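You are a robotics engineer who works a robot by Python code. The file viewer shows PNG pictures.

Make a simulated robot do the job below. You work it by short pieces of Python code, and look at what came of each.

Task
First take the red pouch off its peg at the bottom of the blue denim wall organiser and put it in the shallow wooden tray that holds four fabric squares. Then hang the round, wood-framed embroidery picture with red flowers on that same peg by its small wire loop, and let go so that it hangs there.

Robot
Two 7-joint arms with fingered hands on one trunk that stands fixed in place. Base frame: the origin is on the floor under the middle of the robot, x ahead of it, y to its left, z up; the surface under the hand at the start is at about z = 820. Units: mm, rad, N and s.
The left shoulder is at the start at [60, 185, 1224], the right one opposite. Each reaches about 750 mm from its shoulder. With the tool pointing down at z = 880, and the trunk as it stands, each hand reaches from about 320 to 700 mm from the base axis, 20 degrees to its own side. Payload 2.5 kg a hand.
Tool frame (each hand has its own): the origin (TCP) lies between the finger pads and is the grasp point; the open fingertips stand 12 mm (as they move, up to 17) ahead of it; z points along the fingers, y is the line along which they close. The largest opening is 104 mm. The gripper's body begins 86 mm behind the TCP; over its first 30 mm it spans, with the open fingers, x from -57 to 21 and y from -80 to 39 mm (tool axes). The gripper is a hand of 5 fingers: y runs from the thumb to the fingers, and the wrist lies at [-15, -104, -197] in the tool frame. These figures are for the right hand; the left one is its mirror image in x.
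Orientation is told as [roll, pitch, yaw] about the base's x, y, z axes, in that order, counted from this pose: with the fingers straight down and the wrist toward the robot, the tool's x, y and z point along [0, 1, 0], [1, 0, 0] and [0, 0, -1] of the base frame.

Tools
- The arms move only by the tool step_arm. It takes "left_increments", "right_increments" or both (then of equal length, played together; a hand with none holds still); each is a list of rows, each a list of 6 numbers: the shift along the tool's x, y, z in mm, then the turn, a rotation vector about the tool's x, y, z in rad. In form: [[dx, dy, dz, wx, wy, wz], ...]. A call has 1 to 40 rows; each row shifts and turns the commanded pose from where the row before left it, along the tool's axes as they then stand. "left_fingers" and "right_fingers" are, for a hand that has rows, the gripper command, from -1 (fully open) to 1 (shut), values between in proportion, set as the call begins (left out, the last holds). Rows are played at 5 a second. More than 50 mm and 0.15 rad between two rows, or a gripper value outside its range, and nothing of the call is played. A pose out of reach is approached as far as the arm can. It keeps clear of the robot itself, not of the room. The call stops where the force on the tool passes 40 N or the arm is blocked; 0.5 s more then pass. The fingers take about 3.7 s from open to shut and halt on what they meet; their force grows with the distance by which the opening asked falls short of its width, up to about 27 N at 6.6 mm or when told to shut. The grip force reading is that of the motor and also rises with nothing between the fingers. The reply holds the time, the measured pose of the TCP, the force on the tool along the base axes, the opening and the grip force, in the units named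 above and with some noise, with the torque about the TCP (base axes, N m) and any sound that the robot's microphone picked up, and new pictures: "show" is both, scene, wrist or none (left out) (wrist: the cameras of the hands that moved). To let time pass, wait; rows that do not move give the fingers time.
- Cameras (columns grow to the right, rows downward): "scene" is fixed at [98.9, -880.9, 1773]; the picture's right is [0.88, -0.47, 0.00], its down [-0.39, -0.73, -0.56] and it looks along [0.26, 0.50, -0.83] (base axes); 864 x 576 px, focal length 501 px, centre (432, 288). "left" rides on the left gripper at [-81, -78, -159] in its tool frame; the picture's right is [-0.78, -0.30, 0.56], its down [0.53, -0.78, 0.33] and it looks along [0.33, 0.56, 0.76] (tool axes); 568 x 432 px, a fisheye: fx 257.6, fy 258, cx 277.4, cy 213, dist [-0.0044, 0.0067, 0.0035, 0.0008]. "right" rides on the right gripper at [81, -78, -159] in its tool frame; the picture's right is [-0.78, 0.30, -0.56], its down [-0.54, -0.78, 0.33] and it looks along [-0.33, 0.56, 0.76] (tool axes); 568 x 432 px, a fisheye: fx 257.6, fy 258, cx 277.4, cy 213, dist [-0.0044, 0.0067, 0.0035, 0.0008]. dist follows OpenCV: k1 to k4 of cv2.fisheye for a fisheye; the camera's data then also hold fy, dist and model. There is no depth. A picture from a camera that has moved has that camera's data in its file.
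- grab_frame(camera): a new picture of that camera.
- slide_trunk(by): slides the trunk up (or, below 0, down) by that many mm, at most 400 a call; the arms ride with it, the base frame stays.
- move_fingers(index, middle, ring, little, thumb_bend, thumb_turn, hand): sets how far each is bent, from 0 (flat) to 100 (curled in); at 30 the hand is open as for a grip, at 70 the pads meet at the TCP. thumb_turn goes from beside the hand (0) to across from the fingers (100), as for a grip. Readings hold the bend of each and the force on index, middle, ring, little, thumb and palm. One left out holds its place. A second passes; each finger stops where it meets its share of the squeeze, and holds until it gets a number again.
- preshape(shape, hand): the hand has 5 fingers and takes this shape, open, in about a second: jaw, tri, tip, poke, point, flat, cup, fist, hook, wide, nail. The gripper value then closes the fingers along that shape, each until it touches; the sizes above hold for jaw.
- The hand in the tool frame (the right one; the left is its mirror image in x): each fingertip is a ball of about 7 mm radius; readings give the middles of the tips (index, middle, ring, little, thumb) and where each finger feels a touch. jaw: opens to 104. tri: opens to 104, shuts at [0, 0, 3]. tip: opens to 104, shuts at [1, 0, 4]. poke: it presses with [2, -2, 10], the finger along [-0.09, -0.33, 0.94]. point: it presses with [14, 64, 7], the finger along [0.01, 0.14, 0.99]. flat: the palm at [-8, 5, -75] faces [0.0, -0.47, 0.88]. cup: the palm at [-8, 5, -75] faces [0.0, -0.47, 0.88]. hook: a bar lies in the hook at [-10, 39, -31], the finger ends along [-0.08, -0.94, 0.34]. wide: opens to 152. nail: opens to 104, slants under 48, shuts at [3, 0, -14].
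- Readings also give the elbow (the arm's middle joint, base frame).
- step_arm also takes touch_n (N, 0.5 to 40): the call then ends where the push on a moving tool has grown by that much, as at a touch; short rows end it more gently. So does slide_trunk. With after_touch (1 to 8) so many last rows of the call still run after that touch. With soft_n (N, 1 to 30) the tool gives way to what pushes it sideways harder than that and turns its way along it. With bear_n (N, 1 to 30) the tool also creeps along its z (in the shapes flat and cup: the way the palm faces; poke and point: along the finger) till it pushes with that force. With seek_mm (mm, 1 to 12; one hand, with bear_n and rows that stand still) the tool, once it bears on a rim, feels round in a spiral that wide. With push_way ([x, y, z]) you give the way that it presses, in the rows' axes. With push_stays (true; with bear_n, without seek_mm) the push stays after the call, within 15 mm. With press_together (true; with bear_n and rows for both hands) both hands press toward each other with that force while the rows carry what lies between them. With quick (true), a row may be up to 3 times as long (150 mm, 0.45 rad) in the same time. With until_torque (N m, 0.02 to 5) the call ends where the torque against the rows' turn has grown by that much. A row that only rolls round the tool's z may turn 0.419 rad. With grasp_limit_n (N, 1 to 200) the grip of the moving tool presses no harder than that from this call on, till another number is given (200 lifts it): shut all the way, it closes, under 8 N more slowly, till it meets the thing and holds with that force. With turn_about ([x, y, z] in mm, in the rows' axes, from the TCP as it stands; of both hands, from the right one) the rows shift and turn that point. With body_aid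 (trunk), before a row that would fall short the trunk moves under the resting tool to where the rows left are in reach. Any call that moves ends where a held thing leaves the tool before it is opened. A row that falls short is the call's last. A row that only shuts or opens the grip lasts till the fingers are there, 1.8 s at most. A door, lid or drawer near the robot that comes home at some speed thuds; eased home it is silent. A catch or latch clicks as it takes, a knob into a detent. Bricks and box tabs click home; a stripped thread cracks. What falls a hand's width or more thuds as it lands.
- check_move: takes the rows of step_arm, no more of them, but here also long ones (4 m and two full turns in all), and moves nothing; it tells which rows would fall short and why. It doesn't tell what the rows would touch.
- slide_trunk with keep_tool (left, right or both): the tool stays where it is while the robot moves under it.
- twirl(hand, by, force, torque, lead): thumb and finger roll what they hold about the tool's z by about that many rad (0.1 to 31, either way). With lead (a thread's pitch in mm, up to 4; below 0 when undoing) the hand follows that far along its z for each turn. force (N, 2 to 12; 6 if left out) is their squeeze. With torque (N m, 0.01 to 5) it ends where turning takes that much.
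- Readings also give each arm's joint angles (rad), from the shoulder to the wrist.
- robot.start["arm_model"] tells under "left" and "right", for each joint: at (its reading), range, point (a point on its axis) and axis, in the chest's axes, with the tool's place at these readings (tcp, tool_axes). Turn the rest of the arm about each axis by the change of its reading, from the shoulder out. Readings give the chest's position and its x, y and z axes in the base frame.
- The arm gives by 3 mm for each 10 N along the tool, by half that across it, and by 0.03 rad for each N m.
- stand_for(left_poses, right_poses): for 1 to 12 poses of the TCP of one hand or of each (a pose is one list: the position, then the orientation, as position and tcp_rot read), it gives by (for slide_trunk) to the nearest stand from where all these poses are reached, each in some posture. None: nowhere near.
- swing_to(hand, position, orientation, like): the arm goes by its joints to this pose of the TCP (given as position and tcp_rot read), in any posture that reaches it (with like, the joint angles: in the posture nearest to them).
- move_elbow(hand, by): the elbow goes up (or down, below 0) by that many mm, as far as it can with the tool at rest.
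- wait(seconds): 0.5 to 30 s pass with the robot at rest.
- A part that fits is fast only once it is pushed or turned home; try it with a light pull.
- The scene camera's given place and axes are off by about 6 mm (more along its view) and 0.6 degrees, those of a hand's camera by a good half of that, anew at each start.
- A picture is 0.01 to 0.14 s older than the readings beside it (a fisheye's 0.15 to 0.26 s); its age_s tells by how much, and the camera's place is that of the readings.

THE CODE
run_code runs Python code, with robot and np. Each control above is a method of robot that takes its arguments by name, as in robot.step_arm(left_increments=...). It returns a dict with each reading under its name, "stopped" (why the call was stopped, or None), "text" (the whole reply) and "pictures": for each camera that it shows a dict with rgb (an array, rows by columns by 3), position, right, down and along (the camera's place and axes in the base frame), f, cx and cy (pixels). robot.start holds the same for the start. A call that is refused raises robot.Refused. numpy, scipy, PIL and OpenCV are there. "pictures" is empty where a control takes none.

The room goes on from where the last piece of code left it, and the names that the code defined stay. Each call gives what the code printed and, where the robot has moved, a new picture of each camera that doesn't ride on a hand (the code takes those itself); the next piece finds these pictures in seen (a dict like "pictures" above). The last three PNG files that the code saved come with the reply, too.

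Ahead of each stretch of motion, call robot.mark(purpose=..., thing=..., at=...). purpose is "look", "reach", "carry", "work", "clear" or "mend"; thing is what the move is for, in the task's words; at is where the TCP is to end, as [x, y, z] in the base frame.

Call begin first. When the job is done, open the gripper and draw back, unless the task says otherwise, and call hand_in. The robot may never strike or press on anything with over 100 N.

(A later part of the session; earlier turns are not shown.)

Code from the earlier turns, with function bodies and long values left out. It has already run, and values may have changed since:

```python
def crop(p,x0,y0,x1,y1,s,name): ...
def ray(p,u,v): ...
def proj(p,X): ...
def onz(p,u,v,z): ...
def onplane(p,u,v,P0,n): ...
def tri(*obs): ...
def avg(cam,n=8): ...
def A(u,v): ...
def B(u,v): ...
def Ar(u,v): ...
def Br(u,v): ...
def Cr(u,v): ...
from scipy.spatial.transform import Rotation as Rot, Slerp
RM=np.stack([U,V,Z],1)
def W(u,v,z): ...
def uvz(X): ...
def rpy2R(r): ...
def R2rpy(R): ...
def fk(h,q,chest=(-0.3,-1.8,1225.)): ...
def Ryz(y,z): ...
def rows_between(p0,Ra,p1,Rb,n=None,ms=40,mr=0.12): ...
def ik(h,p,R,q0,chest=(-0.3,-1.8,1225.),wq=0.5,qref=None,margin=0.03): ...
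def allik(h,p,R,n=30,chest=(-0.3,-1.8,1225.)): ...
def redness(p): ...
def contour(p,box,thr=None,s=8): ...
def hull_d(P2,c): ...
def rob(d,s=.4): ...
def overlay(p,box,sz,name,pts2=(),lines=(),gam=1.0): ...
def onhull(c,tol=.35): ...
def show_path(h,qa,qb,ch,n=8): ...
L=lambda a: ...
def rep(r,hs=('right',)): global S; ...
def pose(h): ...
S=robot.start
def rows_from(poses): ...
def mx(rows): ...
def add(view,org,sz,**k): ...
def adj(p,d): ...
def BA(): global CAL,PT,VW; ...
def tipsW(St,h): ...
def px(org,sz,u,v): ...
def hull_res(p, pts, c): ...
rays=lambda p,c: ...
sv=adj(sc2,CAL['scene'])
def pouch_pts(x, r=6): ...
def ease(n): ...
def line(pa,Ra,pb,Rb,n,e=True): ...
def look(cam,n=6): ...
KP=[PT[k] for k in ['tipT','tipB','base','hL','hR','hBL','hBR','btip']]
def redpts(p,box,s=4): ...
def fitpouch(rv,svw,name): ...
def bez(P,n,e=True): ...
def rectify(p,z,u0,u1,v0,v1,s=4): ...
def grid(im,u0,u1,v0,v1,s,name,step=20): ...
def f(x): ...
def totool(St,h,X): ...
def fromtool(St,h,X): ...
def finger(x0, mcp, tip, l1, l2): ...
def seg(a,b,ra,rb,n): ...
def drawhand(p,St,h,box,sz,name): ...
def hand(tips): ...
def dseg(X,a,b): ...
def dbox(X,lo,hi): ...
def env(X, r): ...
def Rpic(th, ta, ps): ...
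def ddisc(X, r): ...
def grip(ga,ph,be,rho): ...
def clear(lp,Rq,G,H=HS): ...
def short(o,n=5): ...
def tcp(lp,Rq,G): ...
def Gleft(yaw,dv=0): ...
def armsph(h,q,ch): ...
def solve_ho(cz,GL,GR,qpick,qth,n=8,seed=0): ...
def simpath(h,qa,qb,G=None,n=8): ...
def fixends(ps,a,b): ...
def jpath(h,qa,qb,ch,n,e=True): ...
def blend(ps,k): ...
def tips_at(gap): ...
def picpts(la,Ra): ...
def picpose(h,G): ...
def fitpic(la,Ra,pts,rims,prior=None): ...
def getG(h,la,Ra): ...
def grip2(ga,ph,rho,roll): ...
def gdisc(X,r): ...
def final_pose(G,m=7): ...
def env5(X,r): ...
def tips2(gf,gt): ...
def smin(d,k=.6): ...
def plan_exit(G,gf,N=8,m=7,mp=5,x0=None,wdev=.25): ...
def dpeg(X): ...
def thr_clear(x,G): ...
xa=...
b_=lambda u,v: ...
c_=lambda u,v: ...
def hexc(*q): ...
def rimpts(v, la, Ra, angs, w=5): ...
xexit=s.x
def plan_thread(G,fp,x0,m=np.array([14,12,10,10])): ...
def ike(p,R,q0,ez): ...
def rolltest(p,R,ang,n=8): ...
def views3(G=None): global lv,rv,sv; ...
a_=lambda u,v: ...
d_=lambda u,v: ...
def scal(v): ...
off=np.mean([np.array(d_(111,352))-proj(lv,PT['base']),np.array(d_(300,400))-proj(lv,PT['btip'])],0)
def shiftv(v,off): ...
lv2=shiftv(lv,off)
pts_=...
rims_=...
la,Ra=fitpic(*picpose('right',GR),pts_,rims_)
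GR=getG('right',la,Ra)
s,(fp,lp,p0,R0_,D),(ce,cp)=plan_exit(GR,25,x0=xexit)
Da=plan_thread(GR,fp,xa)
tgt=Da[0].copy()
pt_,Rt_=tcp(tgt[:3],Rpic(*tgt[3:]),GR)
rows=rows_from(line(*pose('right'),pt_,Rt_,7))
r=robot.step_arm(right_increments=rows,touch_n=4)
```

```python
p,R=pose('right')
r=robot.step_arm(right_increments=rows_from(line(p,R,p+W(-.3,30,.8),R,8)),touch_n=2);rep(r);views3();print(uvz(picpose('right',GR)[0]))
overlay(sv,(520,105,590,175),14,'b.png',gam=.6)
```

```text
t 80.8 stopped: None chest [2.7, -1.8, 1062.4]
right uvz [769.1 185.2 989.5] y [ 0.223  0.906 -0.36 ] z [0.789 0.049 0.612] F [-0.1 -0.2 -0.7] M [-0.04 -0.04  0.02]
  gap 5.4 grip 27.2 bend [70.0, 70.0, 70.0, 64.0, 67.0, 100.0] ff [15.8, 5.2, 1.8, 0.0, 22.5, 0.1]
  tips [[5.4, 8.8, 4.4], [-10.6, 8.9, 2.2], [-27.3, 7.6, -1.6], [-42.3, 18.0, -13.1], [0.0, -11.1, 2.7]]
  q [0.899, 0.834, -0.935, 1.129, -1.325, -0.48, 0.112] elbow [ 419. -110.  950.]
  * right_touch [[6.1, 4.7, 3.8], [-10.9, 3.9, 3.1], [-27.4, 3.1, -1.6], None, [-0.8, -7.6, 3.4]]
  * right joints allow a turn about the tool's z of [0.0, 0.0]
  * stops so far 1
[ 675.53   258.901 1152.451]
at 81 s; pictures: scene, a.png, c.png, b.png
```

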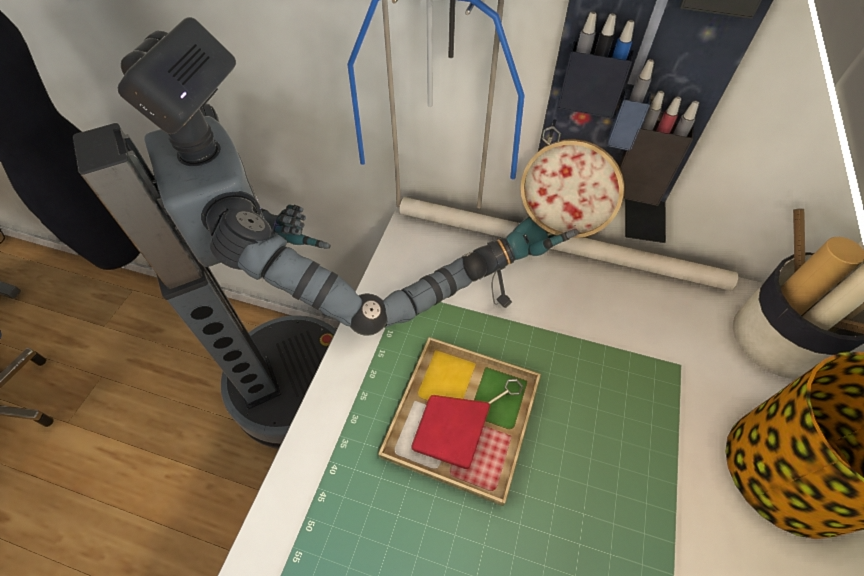

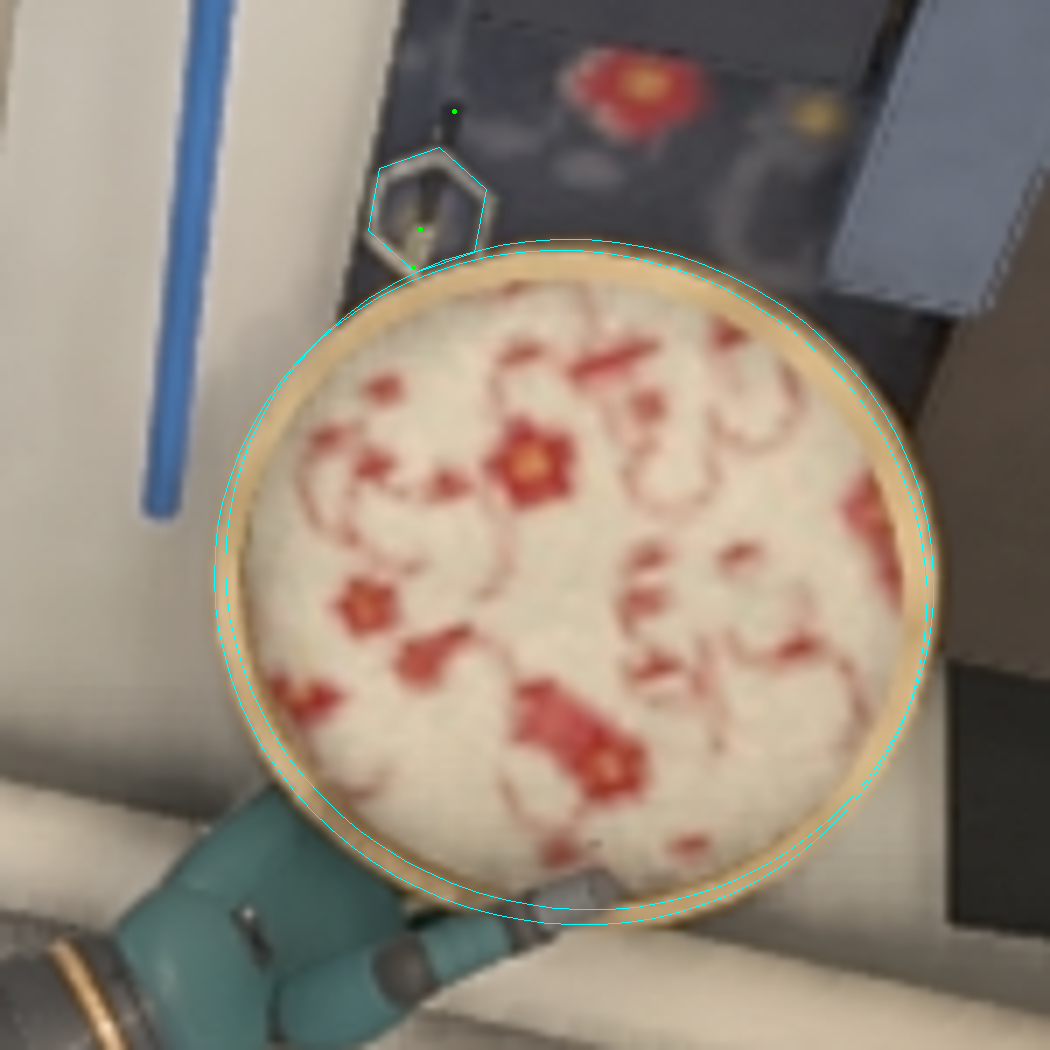

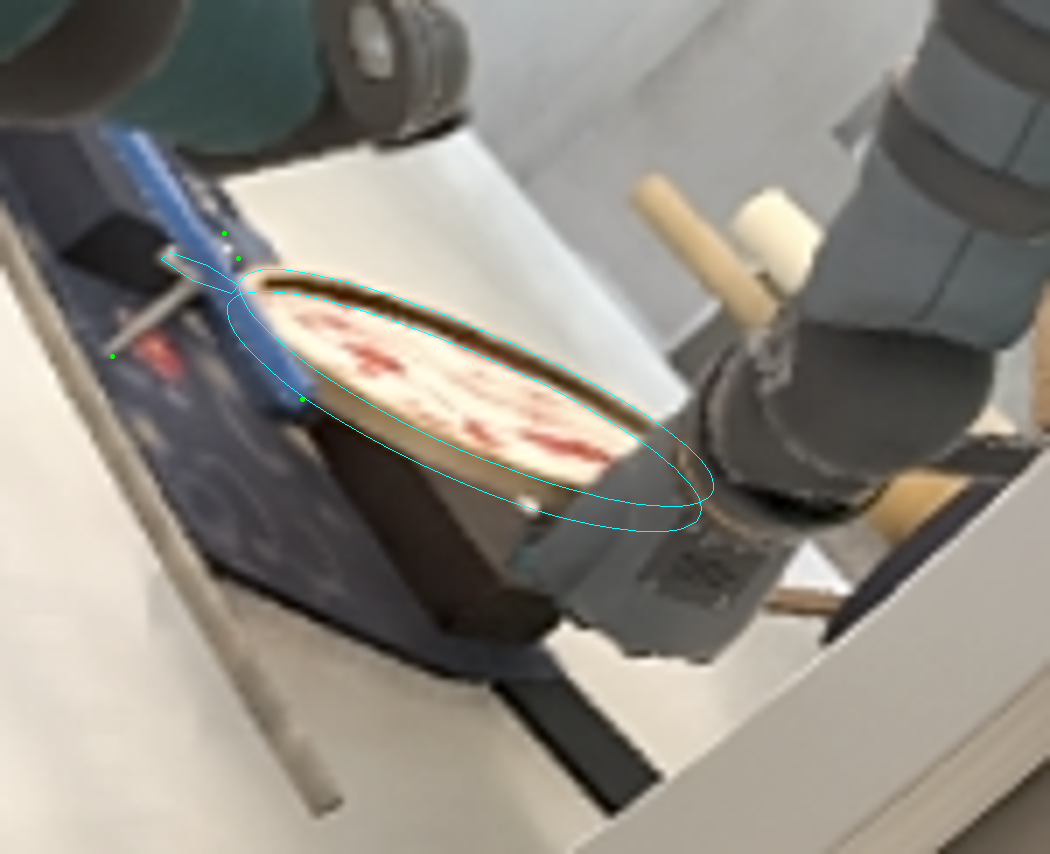

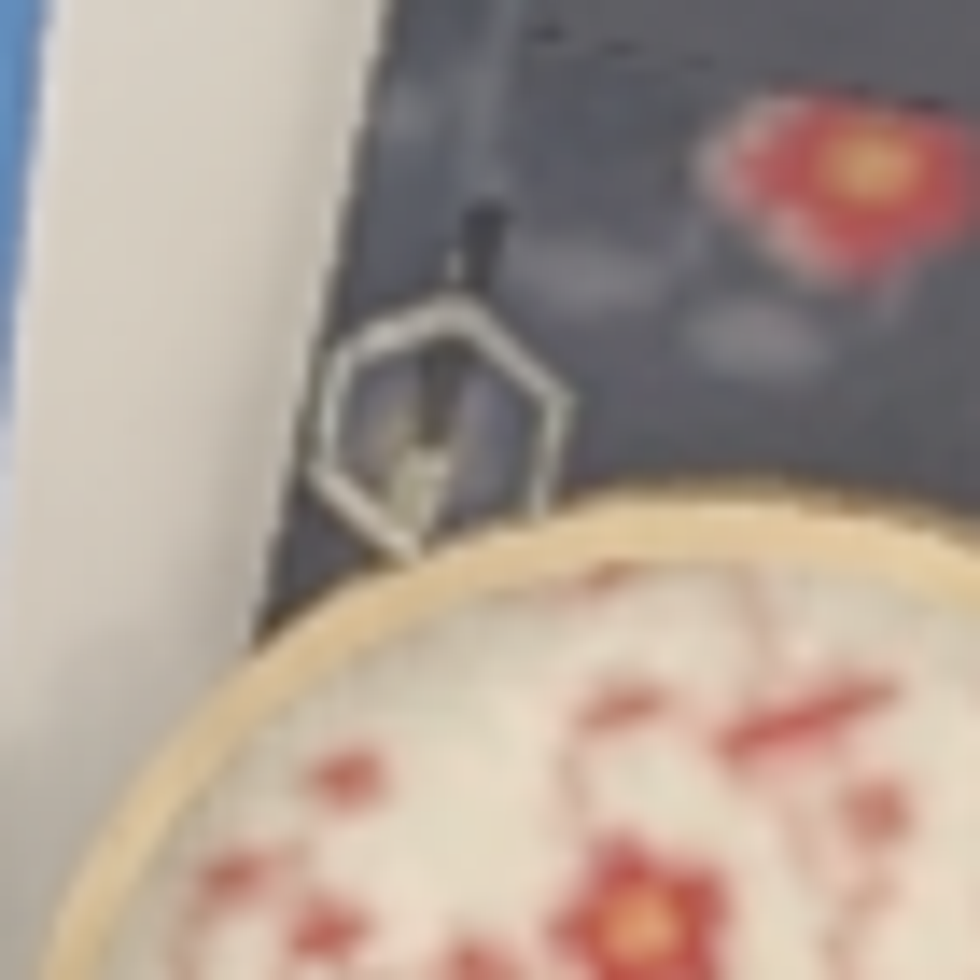

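```python
from scipy.interpolate import CubicSpline
la,Ra=picpose('right',GR);la=la+W(.5,-1.3,-.4);GR=getG('right',la,Ra)
cur=np.r_[uvz(la),Rot.from_matrix(RM.T@Ra).as_euler('yxz',degrees=True)*[-1,-1,1]];print(cur)
Dk=np.r_[[cur],Da[2:]];Dk[-1]=[676,264,1146,2.6,4.8,2.4]
sp=CubicSpline([0,.6,1.5,2.5,3.5,4.5,5.7],Dk);tt=np.linspace(0,5.7,24)
path=sp(tt);print(np.array([thr_clear(d,GR) for d in path]).min(0))
ps=[tcp(d[:3],Rpic(*d[3:]),GR) for d in path];rows=rows_from(ps)
c=robot.check_move(right_increments=rows)['text'];print(mx(rows),c[:60]);assert c.startswith('every')
r=robot.step_arm(right_increments=rows[:16],touch_n=3);rep(r);views3();print(uvz(picpose('right',GR)[0]),path[16])
```

```text
[ 676.03   257.601 1152.051   36.54    18.877  -10.798]
[ 8.111  6.85  24.617  9.46   4.524]
(23, np.float64(7.8), np.float64(0.044)) every row is in reach
right fingertips at the last pose, as 
t 85.4 stopped: None chest [3.3, -1.5, 1061.9]
right uvz [696.9 233.3 956.7] y [ 0.115  0.951 -0.288] z [ 0.962 -0.034  0.272] F [-0.4 -0.8 -0.7] M [-0.    0.03 -0.01]
  gap 5.4 grip 26.7 bend [69.0, 70.0, 70.0, 64.0, 67.0, 100.0] ff [16.0, 5.0, 1.6, 0.1, 22.4, 0.0]
  tips [[5.2, 9.3, 3.5], [-10.6, 8.9, 2.2], [-27.6, 7.5, 0.1], [-42.3, 18.0, -13.1], [0.0, -11.1, 2.7]]
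  q [0.883, 0.791, -0.951, 1.517, -0.478, -0.771, -0.44] elbow [ 419. -101.  942.]
  * right_touch [[6.2, 5.4, 4.3], [-10.9, 4.2, 2.8], [-27.3, 3.8, -0.2], None, [-0.7, -7.0, 2.5]]
  * right joints allow a turn about the tool's z of [1.571, -1.92]
  * stops so far 1
[ 674.289  280.374 1150.618] [ 676.001  280.774 1149.12    12.552   13.811   -5.415]
at 85 s; pictures: scene, a.png, b.png, c.png
```

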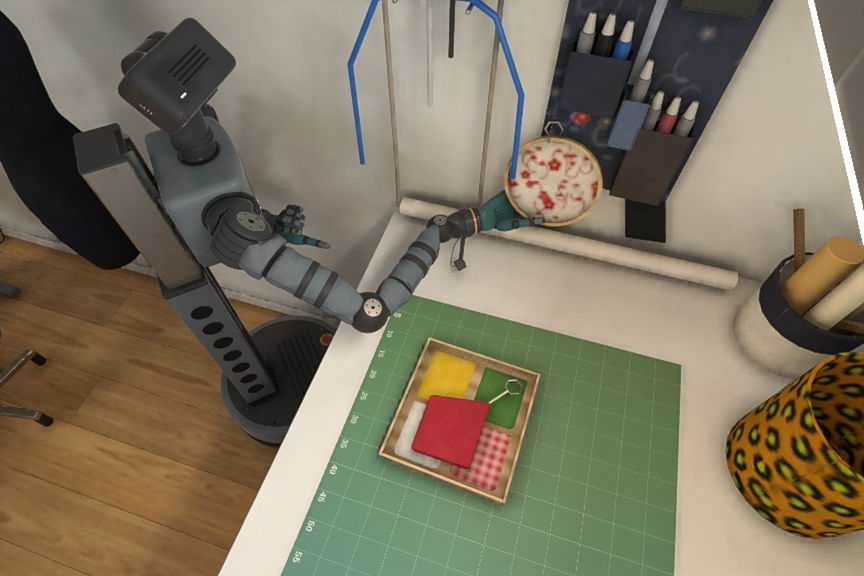

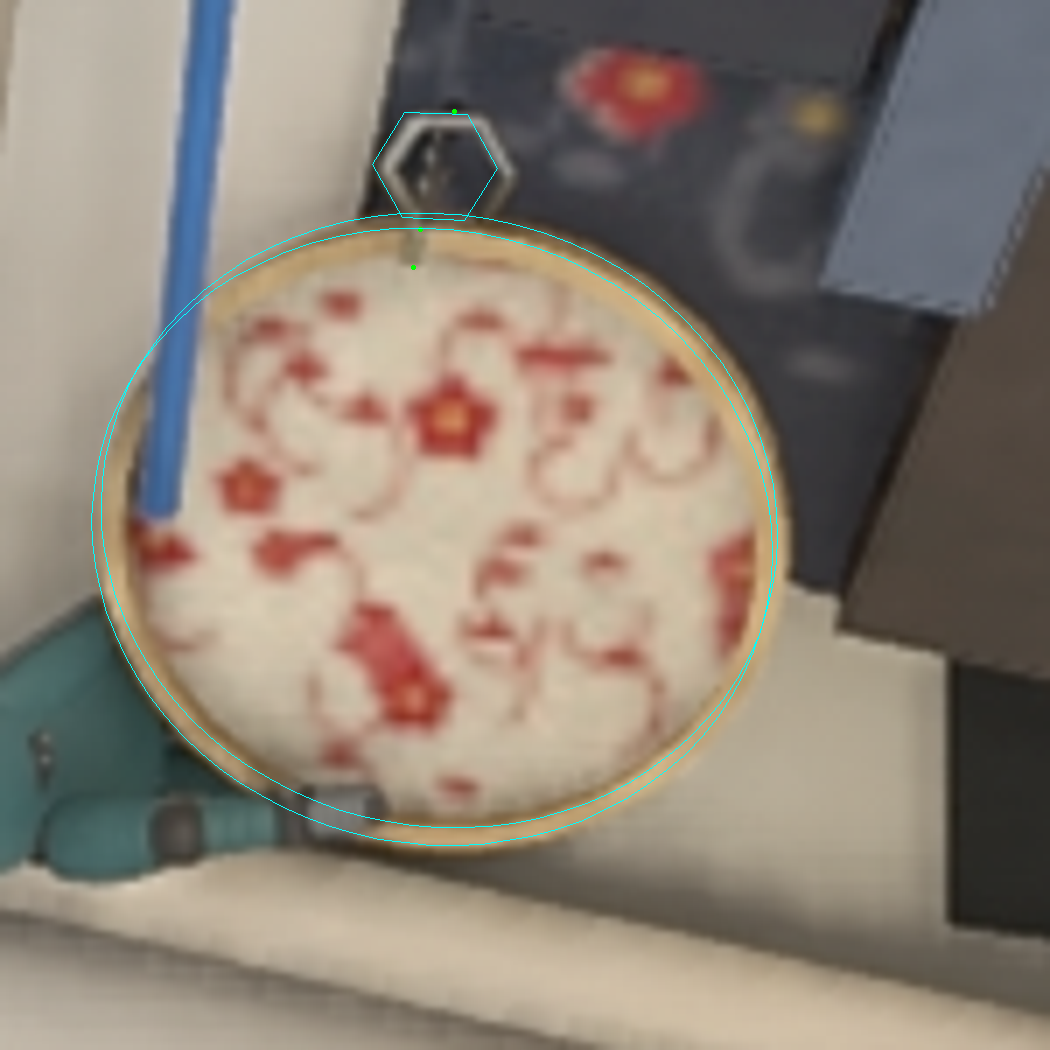

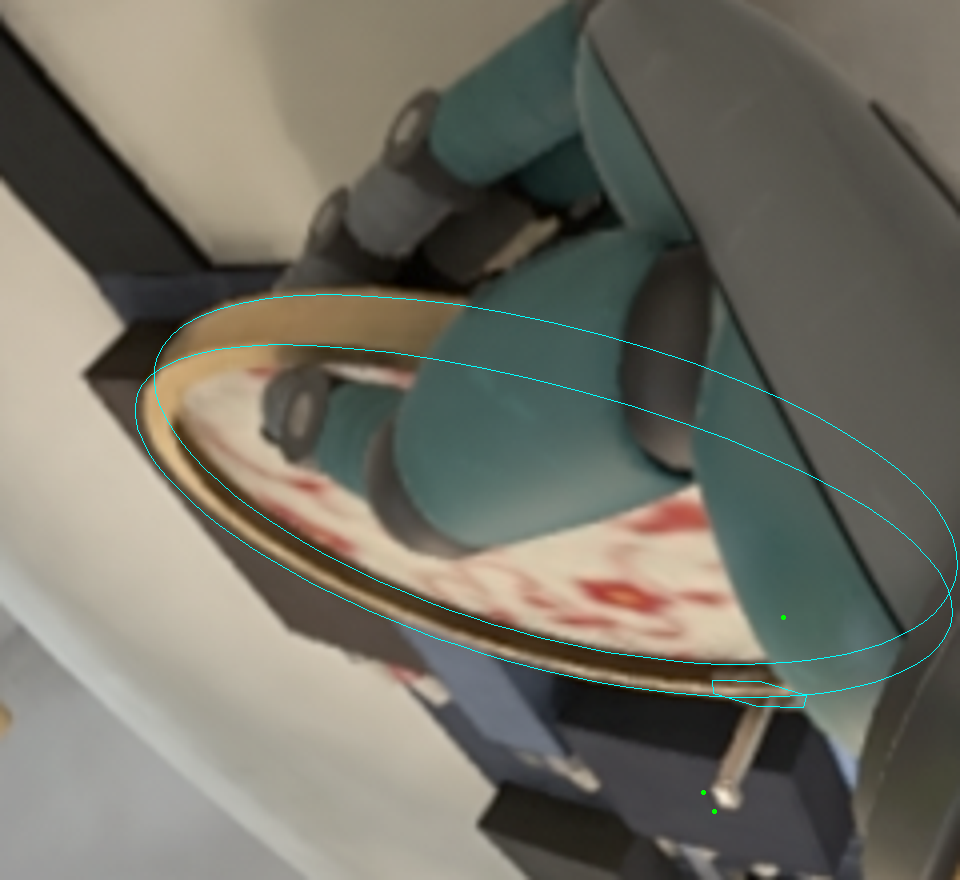

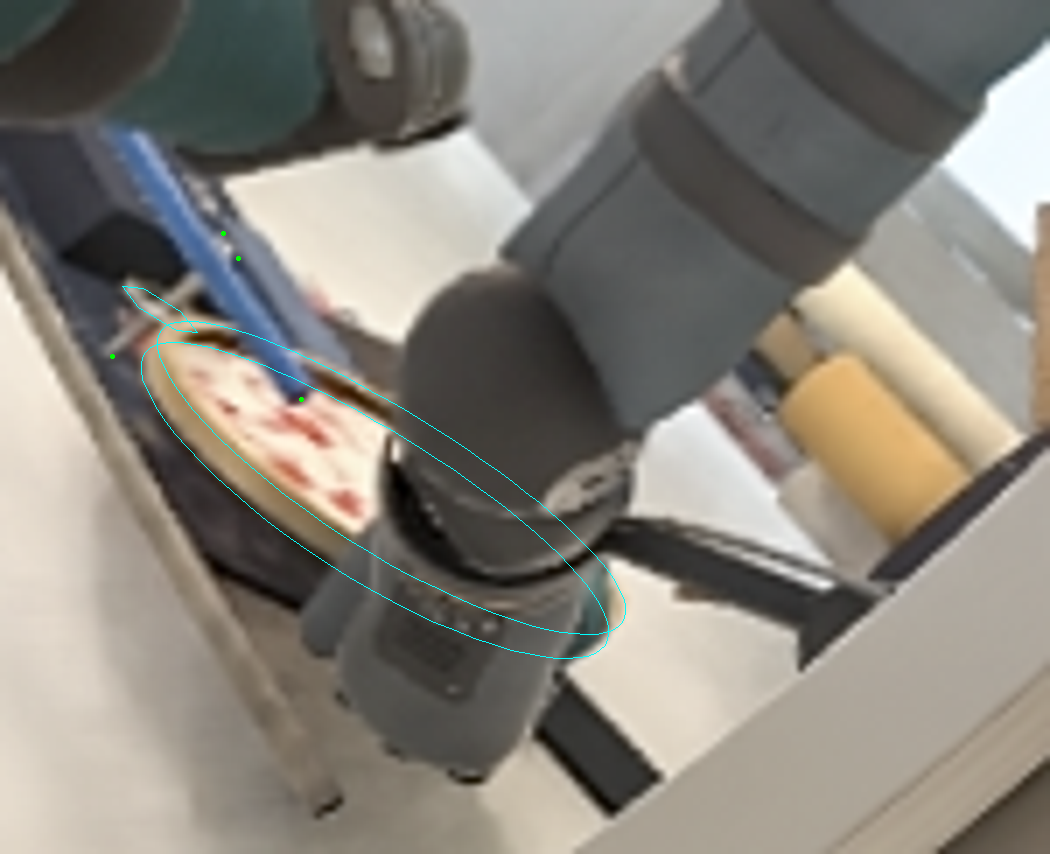

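```python
pts_=[(sv,'fl1',a_(452,419)),(sv,'fl2',a_(412,697)),(sv,'fl3',a_(248,487))]+[(sv,'loop',a_(448,174))]*3
lv2=shiftv(lv,[-.3,0])
rims_=[(rv,5.3,[c_(350,287),c_(450,297),c_(205,318)]),(rv,-5.3,[c_(143,415),c_(240,543),c_(450,647),c_(600,682),c_(720,697)]),(lv2,5.3,[d_(150,385),d_(230,485),d_(320,556)]),(lv2,-5.3,[d_(350,375)])]
la,Ra=fitpic(*picpose('right',GR),pts_,rims_);GR=getG('right',la,Ra)
cur=np.r_[uvz(la),Rot.from_matrix(RM.T@Ra).as_euler('yxz',degrees=True)*[-1,-1,1]];print(cur,GR[0])
s,(fp,lp,p0,R0_,D),(ce,cp)=plan_exit(GR,25,m=8,x0=xexit);print(fp,ce.min(),cp.min());xexit=s.x;print(D.round().T)
mid=np.r_[676,273,1147,6.5,9,-1.5];end=np.r_[676.5,fp[0]+.5,1139.5,fp[1:]]
path=CubicSpline([0,.45,1],[cur,mid,end])(ease(10));print(np.array([thr_clear(d,GR) for d in path]).round(1).T)
rows=rows_from([tcp(d[:3],Rpic(*d[3:]),GR) for d in path])
c=robot.check_move(right_increments=rows)['text'];print(mx(rows),c[:60]);assert c.startswith('every')
r=robot.step_arm(right_increments=rows,touch_n=2.5);rep(r);views3();print(uvz(picpose('right',GR)[0]))
```

```text
fit [2.5 0.5 0.4] [ 0.9  0.9 -0.1] [-0.4 -0.  -0.  -0.4 -0.1 -0.1  0.  -0.3  0.  -0.3  0.  -0.3  0.3  0.2 -1.7 -1.5  0.5  0.2 -0.7 -0.5 -0.3 -0.4 -0.4  0.2]
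[ 678.492  278.964 1151.831   11.683   12.638   -5.01 ] [ -18.682   -0.156 -200.379]
[266.067   2.506   5.196   3.653] 7.344399456295267 4.639607347941158
[[  0.   2.   3.   2.   1.  -0.  -2.  -4.  -7.]
 [  0.   7.  13.  11.   6.   0.  -6. -14. -22.]
 [  0. -10. -19. -25. -30. -34. -39. -41. -43.]
 [  0.  -6. -12. -17. -22. -27. -30. -30. -30.]
 [  0.  -0.  -0.   1.   1.   2.   2.   1.  -0.]
 [  0.   5.   8.  10.  10.  11.  11.  10.  10.]]
[[16.2 15.9 15.4 14.8 14.1 12.9 11.5 10.1  9.   8.2  7.7]
 [14.3 14.1 13.8 13.3 12.8 12.1 11.3 10.4  9.5  8.7  8.1]
 [28.4 29.1 30.1 31.2 32.5 33.7 34.8 35.7 36.1 36.2 36. ]
 [28.7 29.4 30.4 31.6 32.7 33.8 34.7 35.3 35.8 36.  36.1]
 [ 5.2  6.   7.1  8.3  9.1  8.   6.4  4.9  3.4  2.2  1.2]]
(10, np.float64(5.1), np.float64(0.03)) every row is in reach
right fingertips at the last pose, as 
t 87.7 stopped: None chest [3.2, -1.4, 1061.9]
right uvz [668.8 246.4 939.1] y [-0.039  0.984 -0.172] z [0.99  0.061 0.125] F [ 0.3  0.6 -0.5] M [-0.02 -0.01 -0.03]
  gap 5.4 grip 27.1 bend [69.0, 70.0, 70.0, 64.0, 67.0, 100.0] ff [15.9, 5.0, 1.6, 0.1, 22.4, 0.0]
  tips [[5.2, 9.3, 3.5], [-10.6, 8.9, 2.2], [-27.6, 7.5, 0.1], [-42.3, 18.0, -13.1], [0.0, -11.1, 2.7]]
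  q [0.819, 0.824, -0.906, 1.625, -0.384, -0.707, -0.34] elbow [ 412. -116.  934.]
  * right_touch [[6.3, 5.3, 3.1], [-11.1, 4.1, 2.2], [-27.3, 3.1, -0.1], None, [-1.5, -6.8, 3.1]]
  * right joints allow a turn about the tool's z of [2.094, -2.443]
  * stops so far 1
[ 676.525  266.571 1139.18 ]
at 88 s; pictures: scene, a.png, b.png, c.png
```

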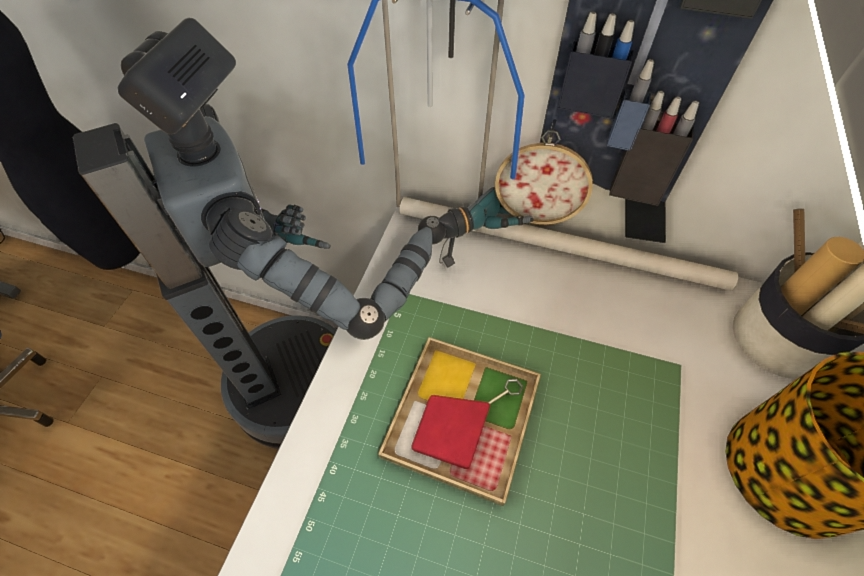

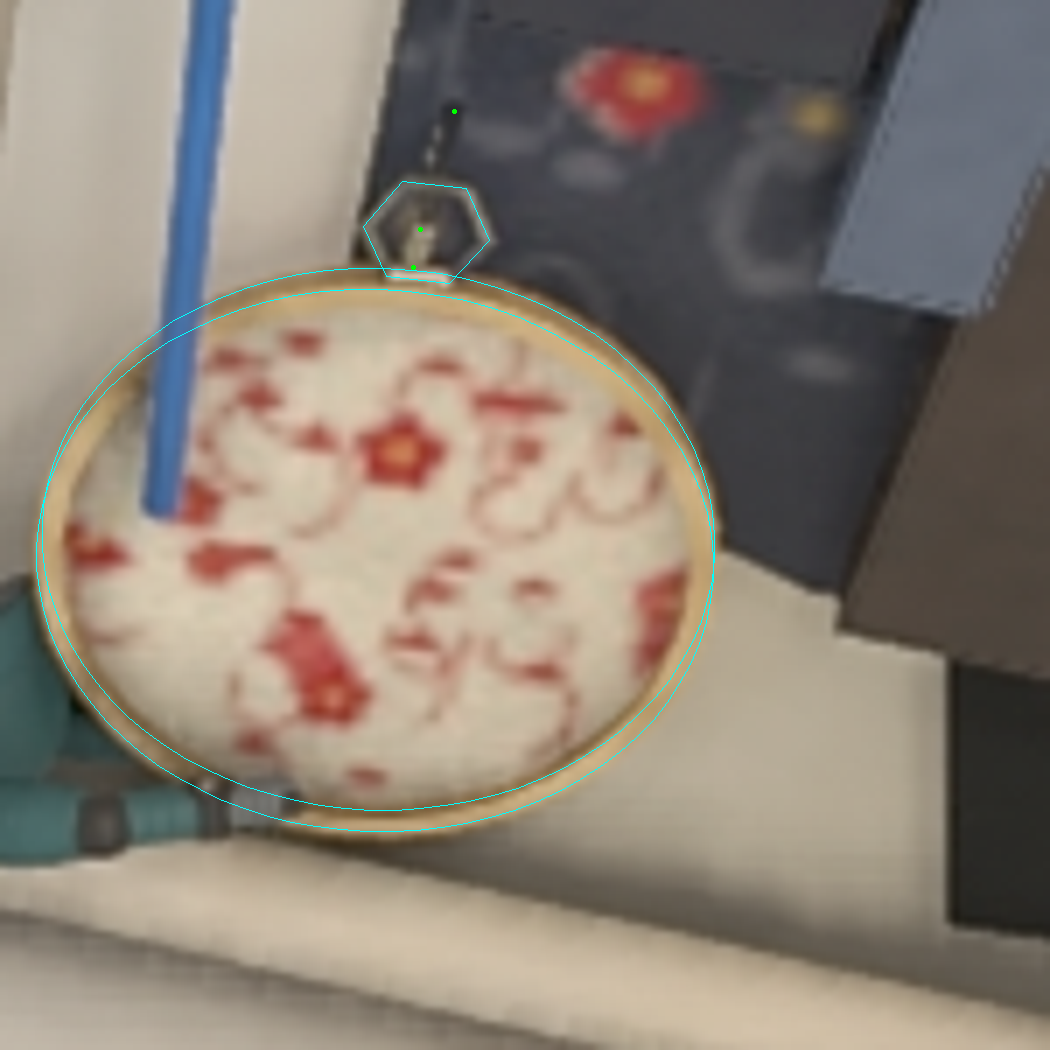

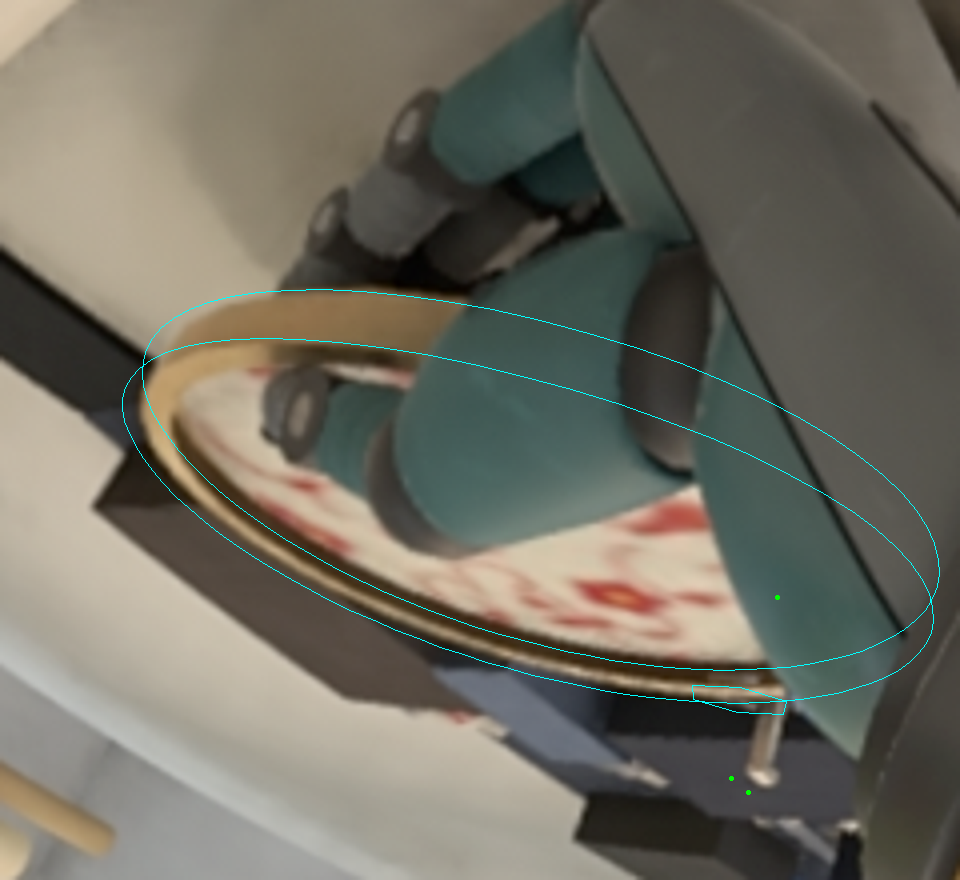

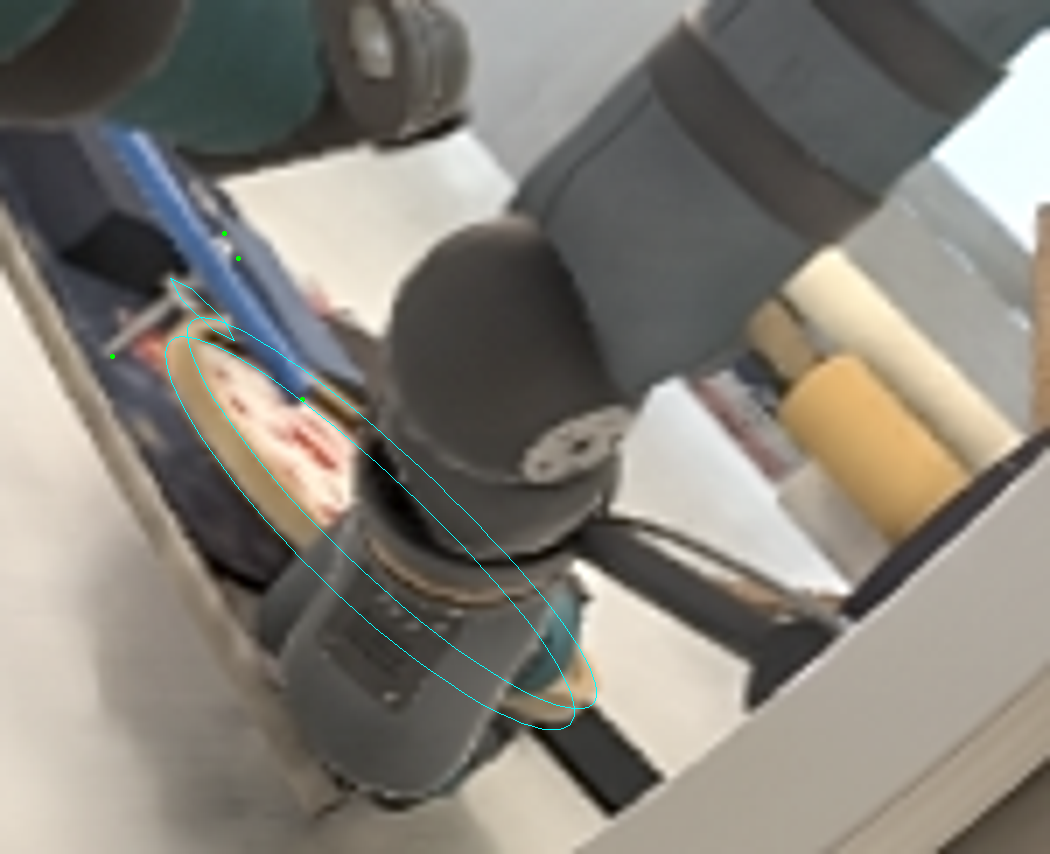

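```python
print(np.round(D,1)); print(p0, np.round(R0_,3))
print({k:(type(v)) for k,v in S.items()} if isinstance(S,dict) else S)
views3()
```

```text
[[  0.    0.    0.    0.    0.    0. ]
 [  2.3   7.4  -9.7  -6.1  -0.1   4.6]
 [  3.5  12.9 -18.7 -12.   -0.1   8.3]
 [  2.3  11.  -24.7 -17.3   0.6   9.6]
 [  1.    6.  -29.7 -22.4   1.5  10.3]
 [ -0.2   0.3 -34.3 -27.    2.1  10.9]
 [ -2.   -6.5 -38.6 -29.7   1.8  10.9]
 [ -4.4 -14.4 -41.2 -30.3   0.9  10.4]
 [ -6.6 -22.1 -42.8 -30.1  -0.1   9.8]]
[667.288 247.112 938.836] [[ 0.129 -0.043  0.991]
 [-0.159  0.985  0.064]
 [-0.979 -0.166  0.12 ]]
{'stopped': <class 'NoneType'>, 'text': <class 'str'>, 'clock': <class 'float'>, 'left_position': <class 'list'>, 'left_tcp_rot': <class 'list'>, 'left_ft_force': <class 'list'>, 'left_moment': <class 'list'>, 'left_finger_gap': <class 'float'>, 'left_grasp_force': <class 'float'>, 'left_shape': <class 'str'>, 'left_bend': <class 'list'>, 'left_finger forces': <class 'list'>, 'left_fingertips': <class 'list'>, 'left_joint angles': <class 'list'>, 'left_elbow': <class 'list'>, 'right_position': <class 'list'>, 'right_tcp_rot': <class 'list'>, 'right_ft_force': <class 'list'>, 'right_moment': <class 'list'>, 'right_finger_gap': <class 'float'>, 'right_grasp_force': <class 'float'>, 'right_shape': <class 'str'>, 'right_bend': <class 'list'>, 'right_finger forces': <class 'list'>, 'right_fingertips': <class 'list'>, 'right_touch': <class 'list'>, 'right_joint angles': <class 'list'>, 'right_elbow': <class 'list'>, "right joints allow a turn about the tool's z of": <class 'list'>, 'trunk travel left (down, up)': <class 'list'>, 'chest position': <class 'list'>, 'chest axes': <class 'list'>, 'stops so far': <class 'int'>, 'pictures': <class 'dict'>}
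at 88 s; pictures: a.png, b.png, c.png
```

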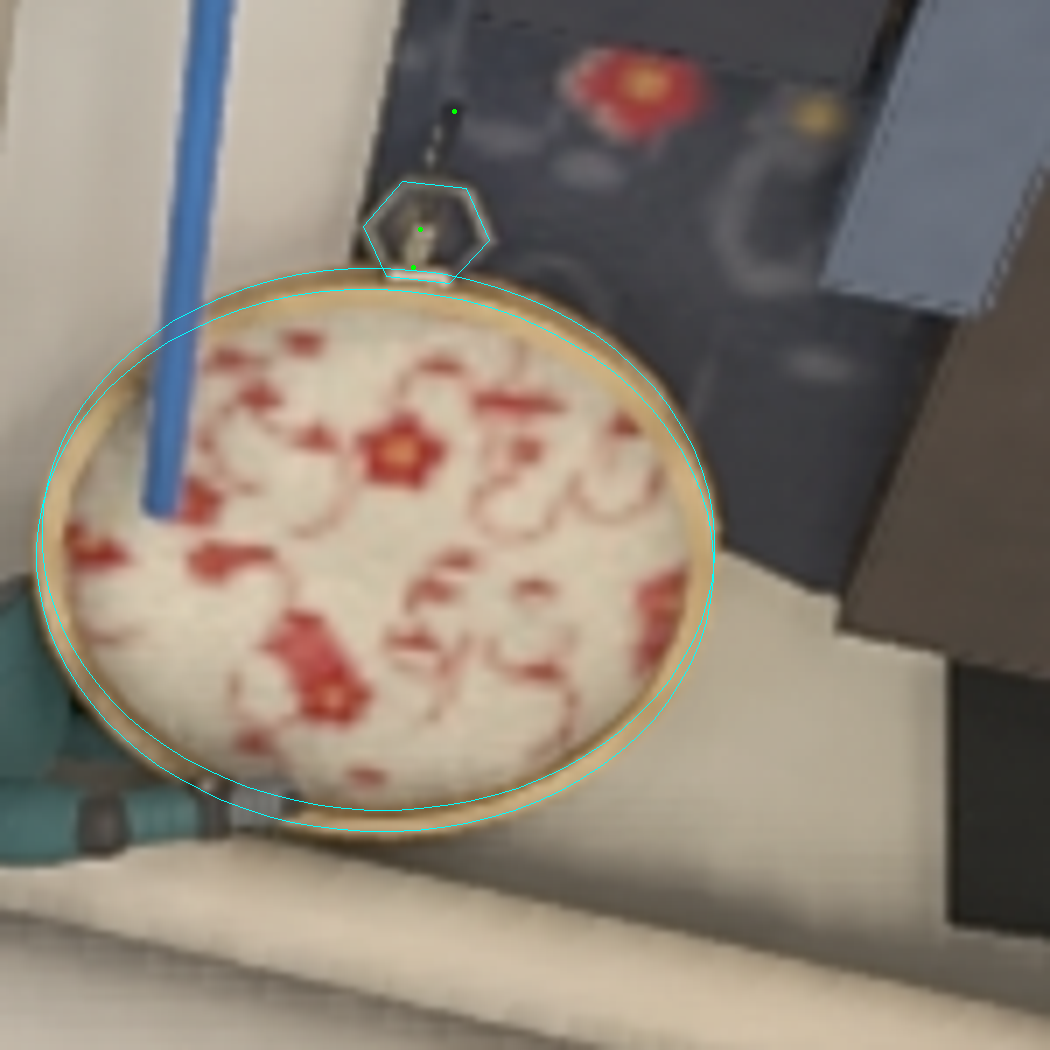

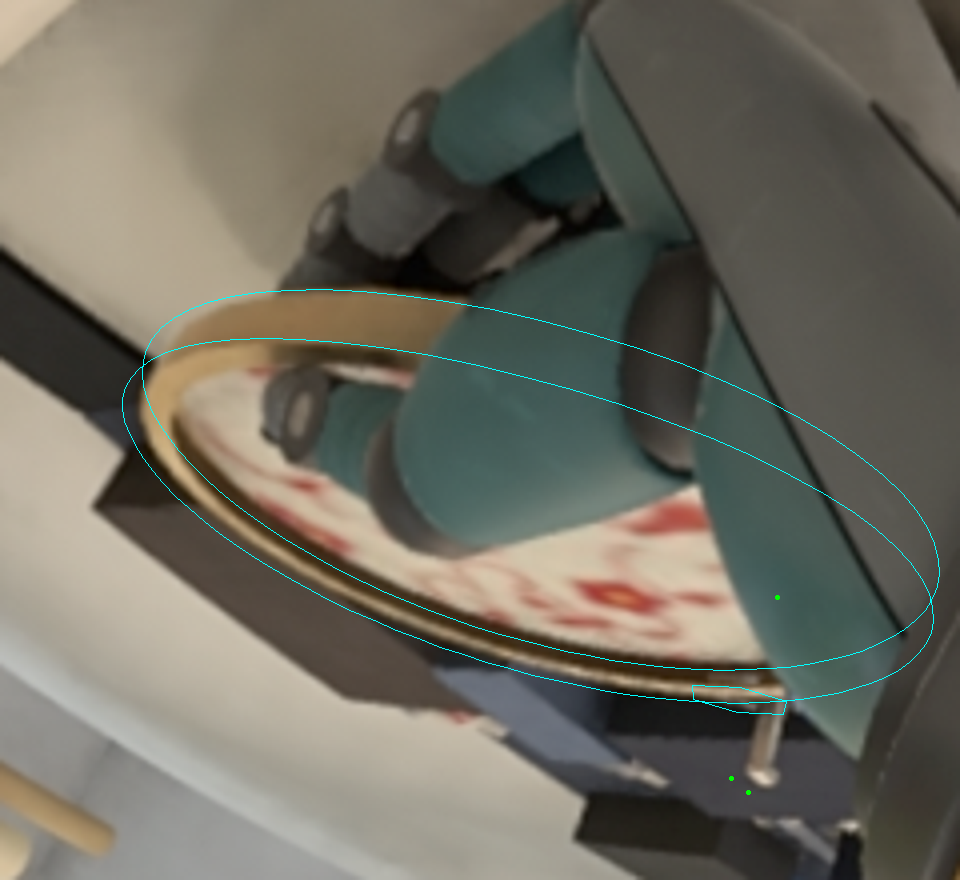

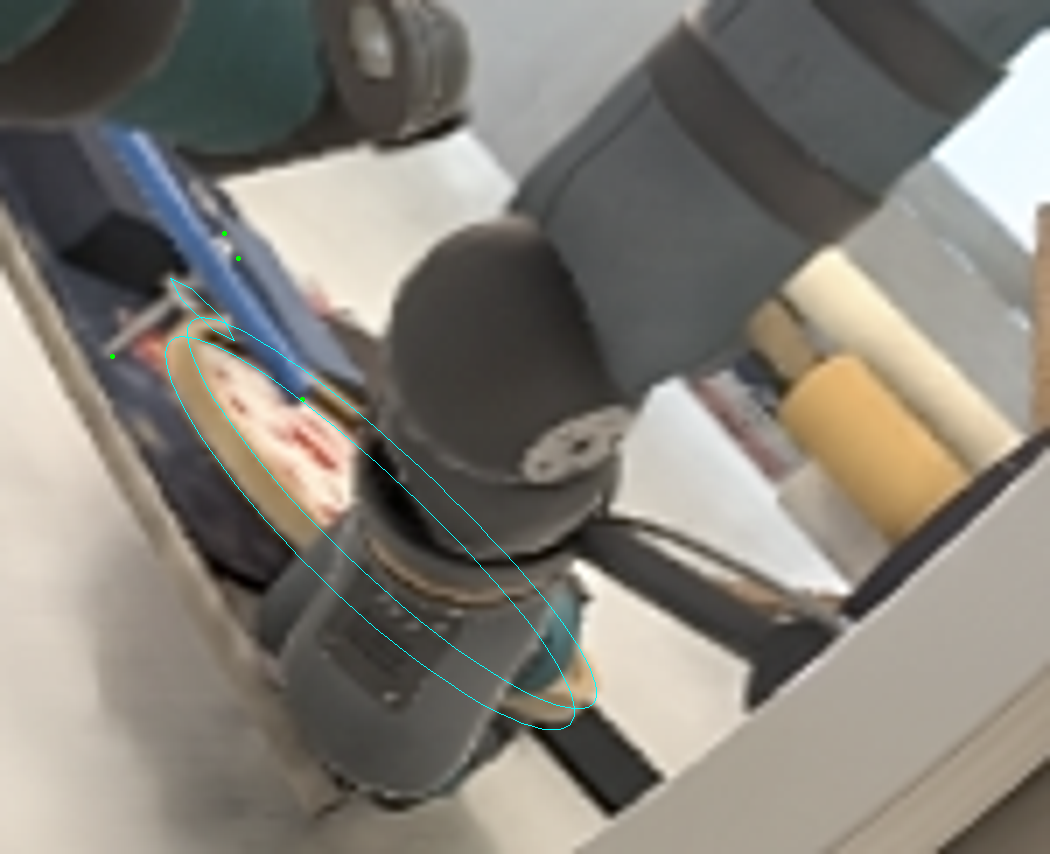

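```python
rep(S)
print(S['right_touch'])
pc,Rc=pose('right')
ex=[(pc+RM@d[:3], RM@Rot.from_rotvec(np.radians(d[3:])).as_matrix()@RM.T@Rc) for d in D]
print([uvz(e[0]).round() for e in ex])
rows=rows_from(ex);print(mx(rows))
print(robot.check_move(right_increments=rows)['text'])
```

```text
t 87.7 stopped: None chest [3.2, -1.4, 1061.9]
right uvz [668.8 246.4 939.1] y [-0.039  0.984 -0.172] z [0.99  0.061 0.125] F [ 0.3  0.6 -0.5] M [-0.02 -0.01 -0.03]
  gap 5.4 grip 27.1 bend [69.0, 70.0, 70.0, 64.0, 67.0, 100.0] ff [15.9, 5.0, 1.6, 0.1, 22.4, 0.0]
  tips [[5.2, 9.3, 3.5], [-10.6, 8.9, 2.2], [-27.6, 7.5, 0.1], [-42.3, 18.0, -13.1], [0.0, -11.1, 2.7]]
  q [0.819, 0.824, -0.906, 1.625, -0.384, -0.707, -0.34] elbow [ 412. -116.  934.]
  * right_touch [[6.3, 5.3, 3.1], [-11.1, 4.1, 2.2], [-27.3, 3.1, -0.1], None, [-1.5, -6.8, 3.1]]
  * right joints allow a turn about the tool's z of [2.094, -2.443]
  * stops so far 1
[[6.3, 5.3, 3.1], [-11.1, 4.1, 2.2], [-27.3, 3.1, -0.1], None, [-1.5, -6.8, 3.1]]
[array([669., 246., 939.]), array([671., 254., 929.]), array([672., 259., 920.]), array([671., 257., 914.]), array([670., 252., 909.]), array([669., 247., 905.]), array([667., 240., 901.]), array([664., 232., 898.]), array([662., 224., 896.])]
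(8, np.float64(12.4), np.float64(0.134))
every row is in reach
right fingertips at the last pose, as now bent (base frame): [[633.0, -309.0, 886.0], [637.0, -299.0, 898.0], [639.0, -289.0, 911.0], [636.0, -267.0, 916.0], [626.0, -319.0, 902.0]]
at 88 s; pictures: scene
```

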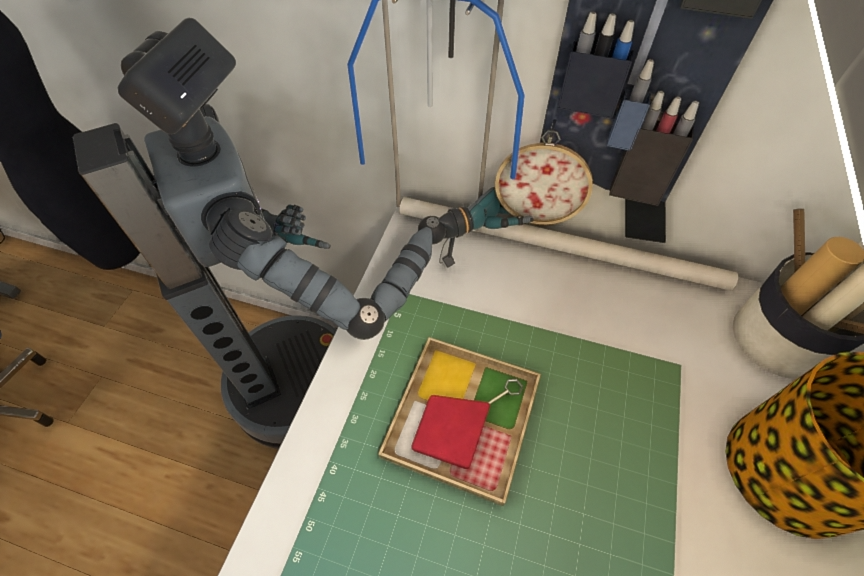

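```python
robot.mark(purpose='clear',thing='embroidery picture',at=L(W(600,80,960)))
r=robot.move_fingers(hand='right',index=60,middle=60,ring=60,little=58,thumb_bend=47);rep(r)
print(r.get('right_touch'))
views3()
```

```text
t 88.8 stopped: None chest [3.1, -1.4, 1061.9]
right uvz [668.9 246.2 939.2] y [-0.039  0.984 -0.172] z [0.99  0.061 0.125] F [-0.2 -0.4  0.6] M [-0.02  0.01 -0.02]
  gap 43.6 grip 0.2 bend [60.0, 60.0, 60.0, 57.0, 51.0, 100.0] ff [0.1, 0.0, 0.0, 0.0, 0.0, 0.1]
  tips [[6.2, 19.7, 3.1], [-10.4, 20.2, 4.1], [-27.0, 20.9, 0.4], [-43.5, 27.9, -12.1], [-5.0, -36.7, 1.3]]
  q [0.819, 0.824, -0.906, 1.623, -0.384, -0.707, -0.34] elbow [ 412. -116.  934.]
  * left_mean force [-0.02, 0.08, -0.34]
  * right_mean force [0.06, -0.02, -0.13]
  * stops so far 1
None
at 89 s; pictures: scene, a.png, b.png, c.png
```

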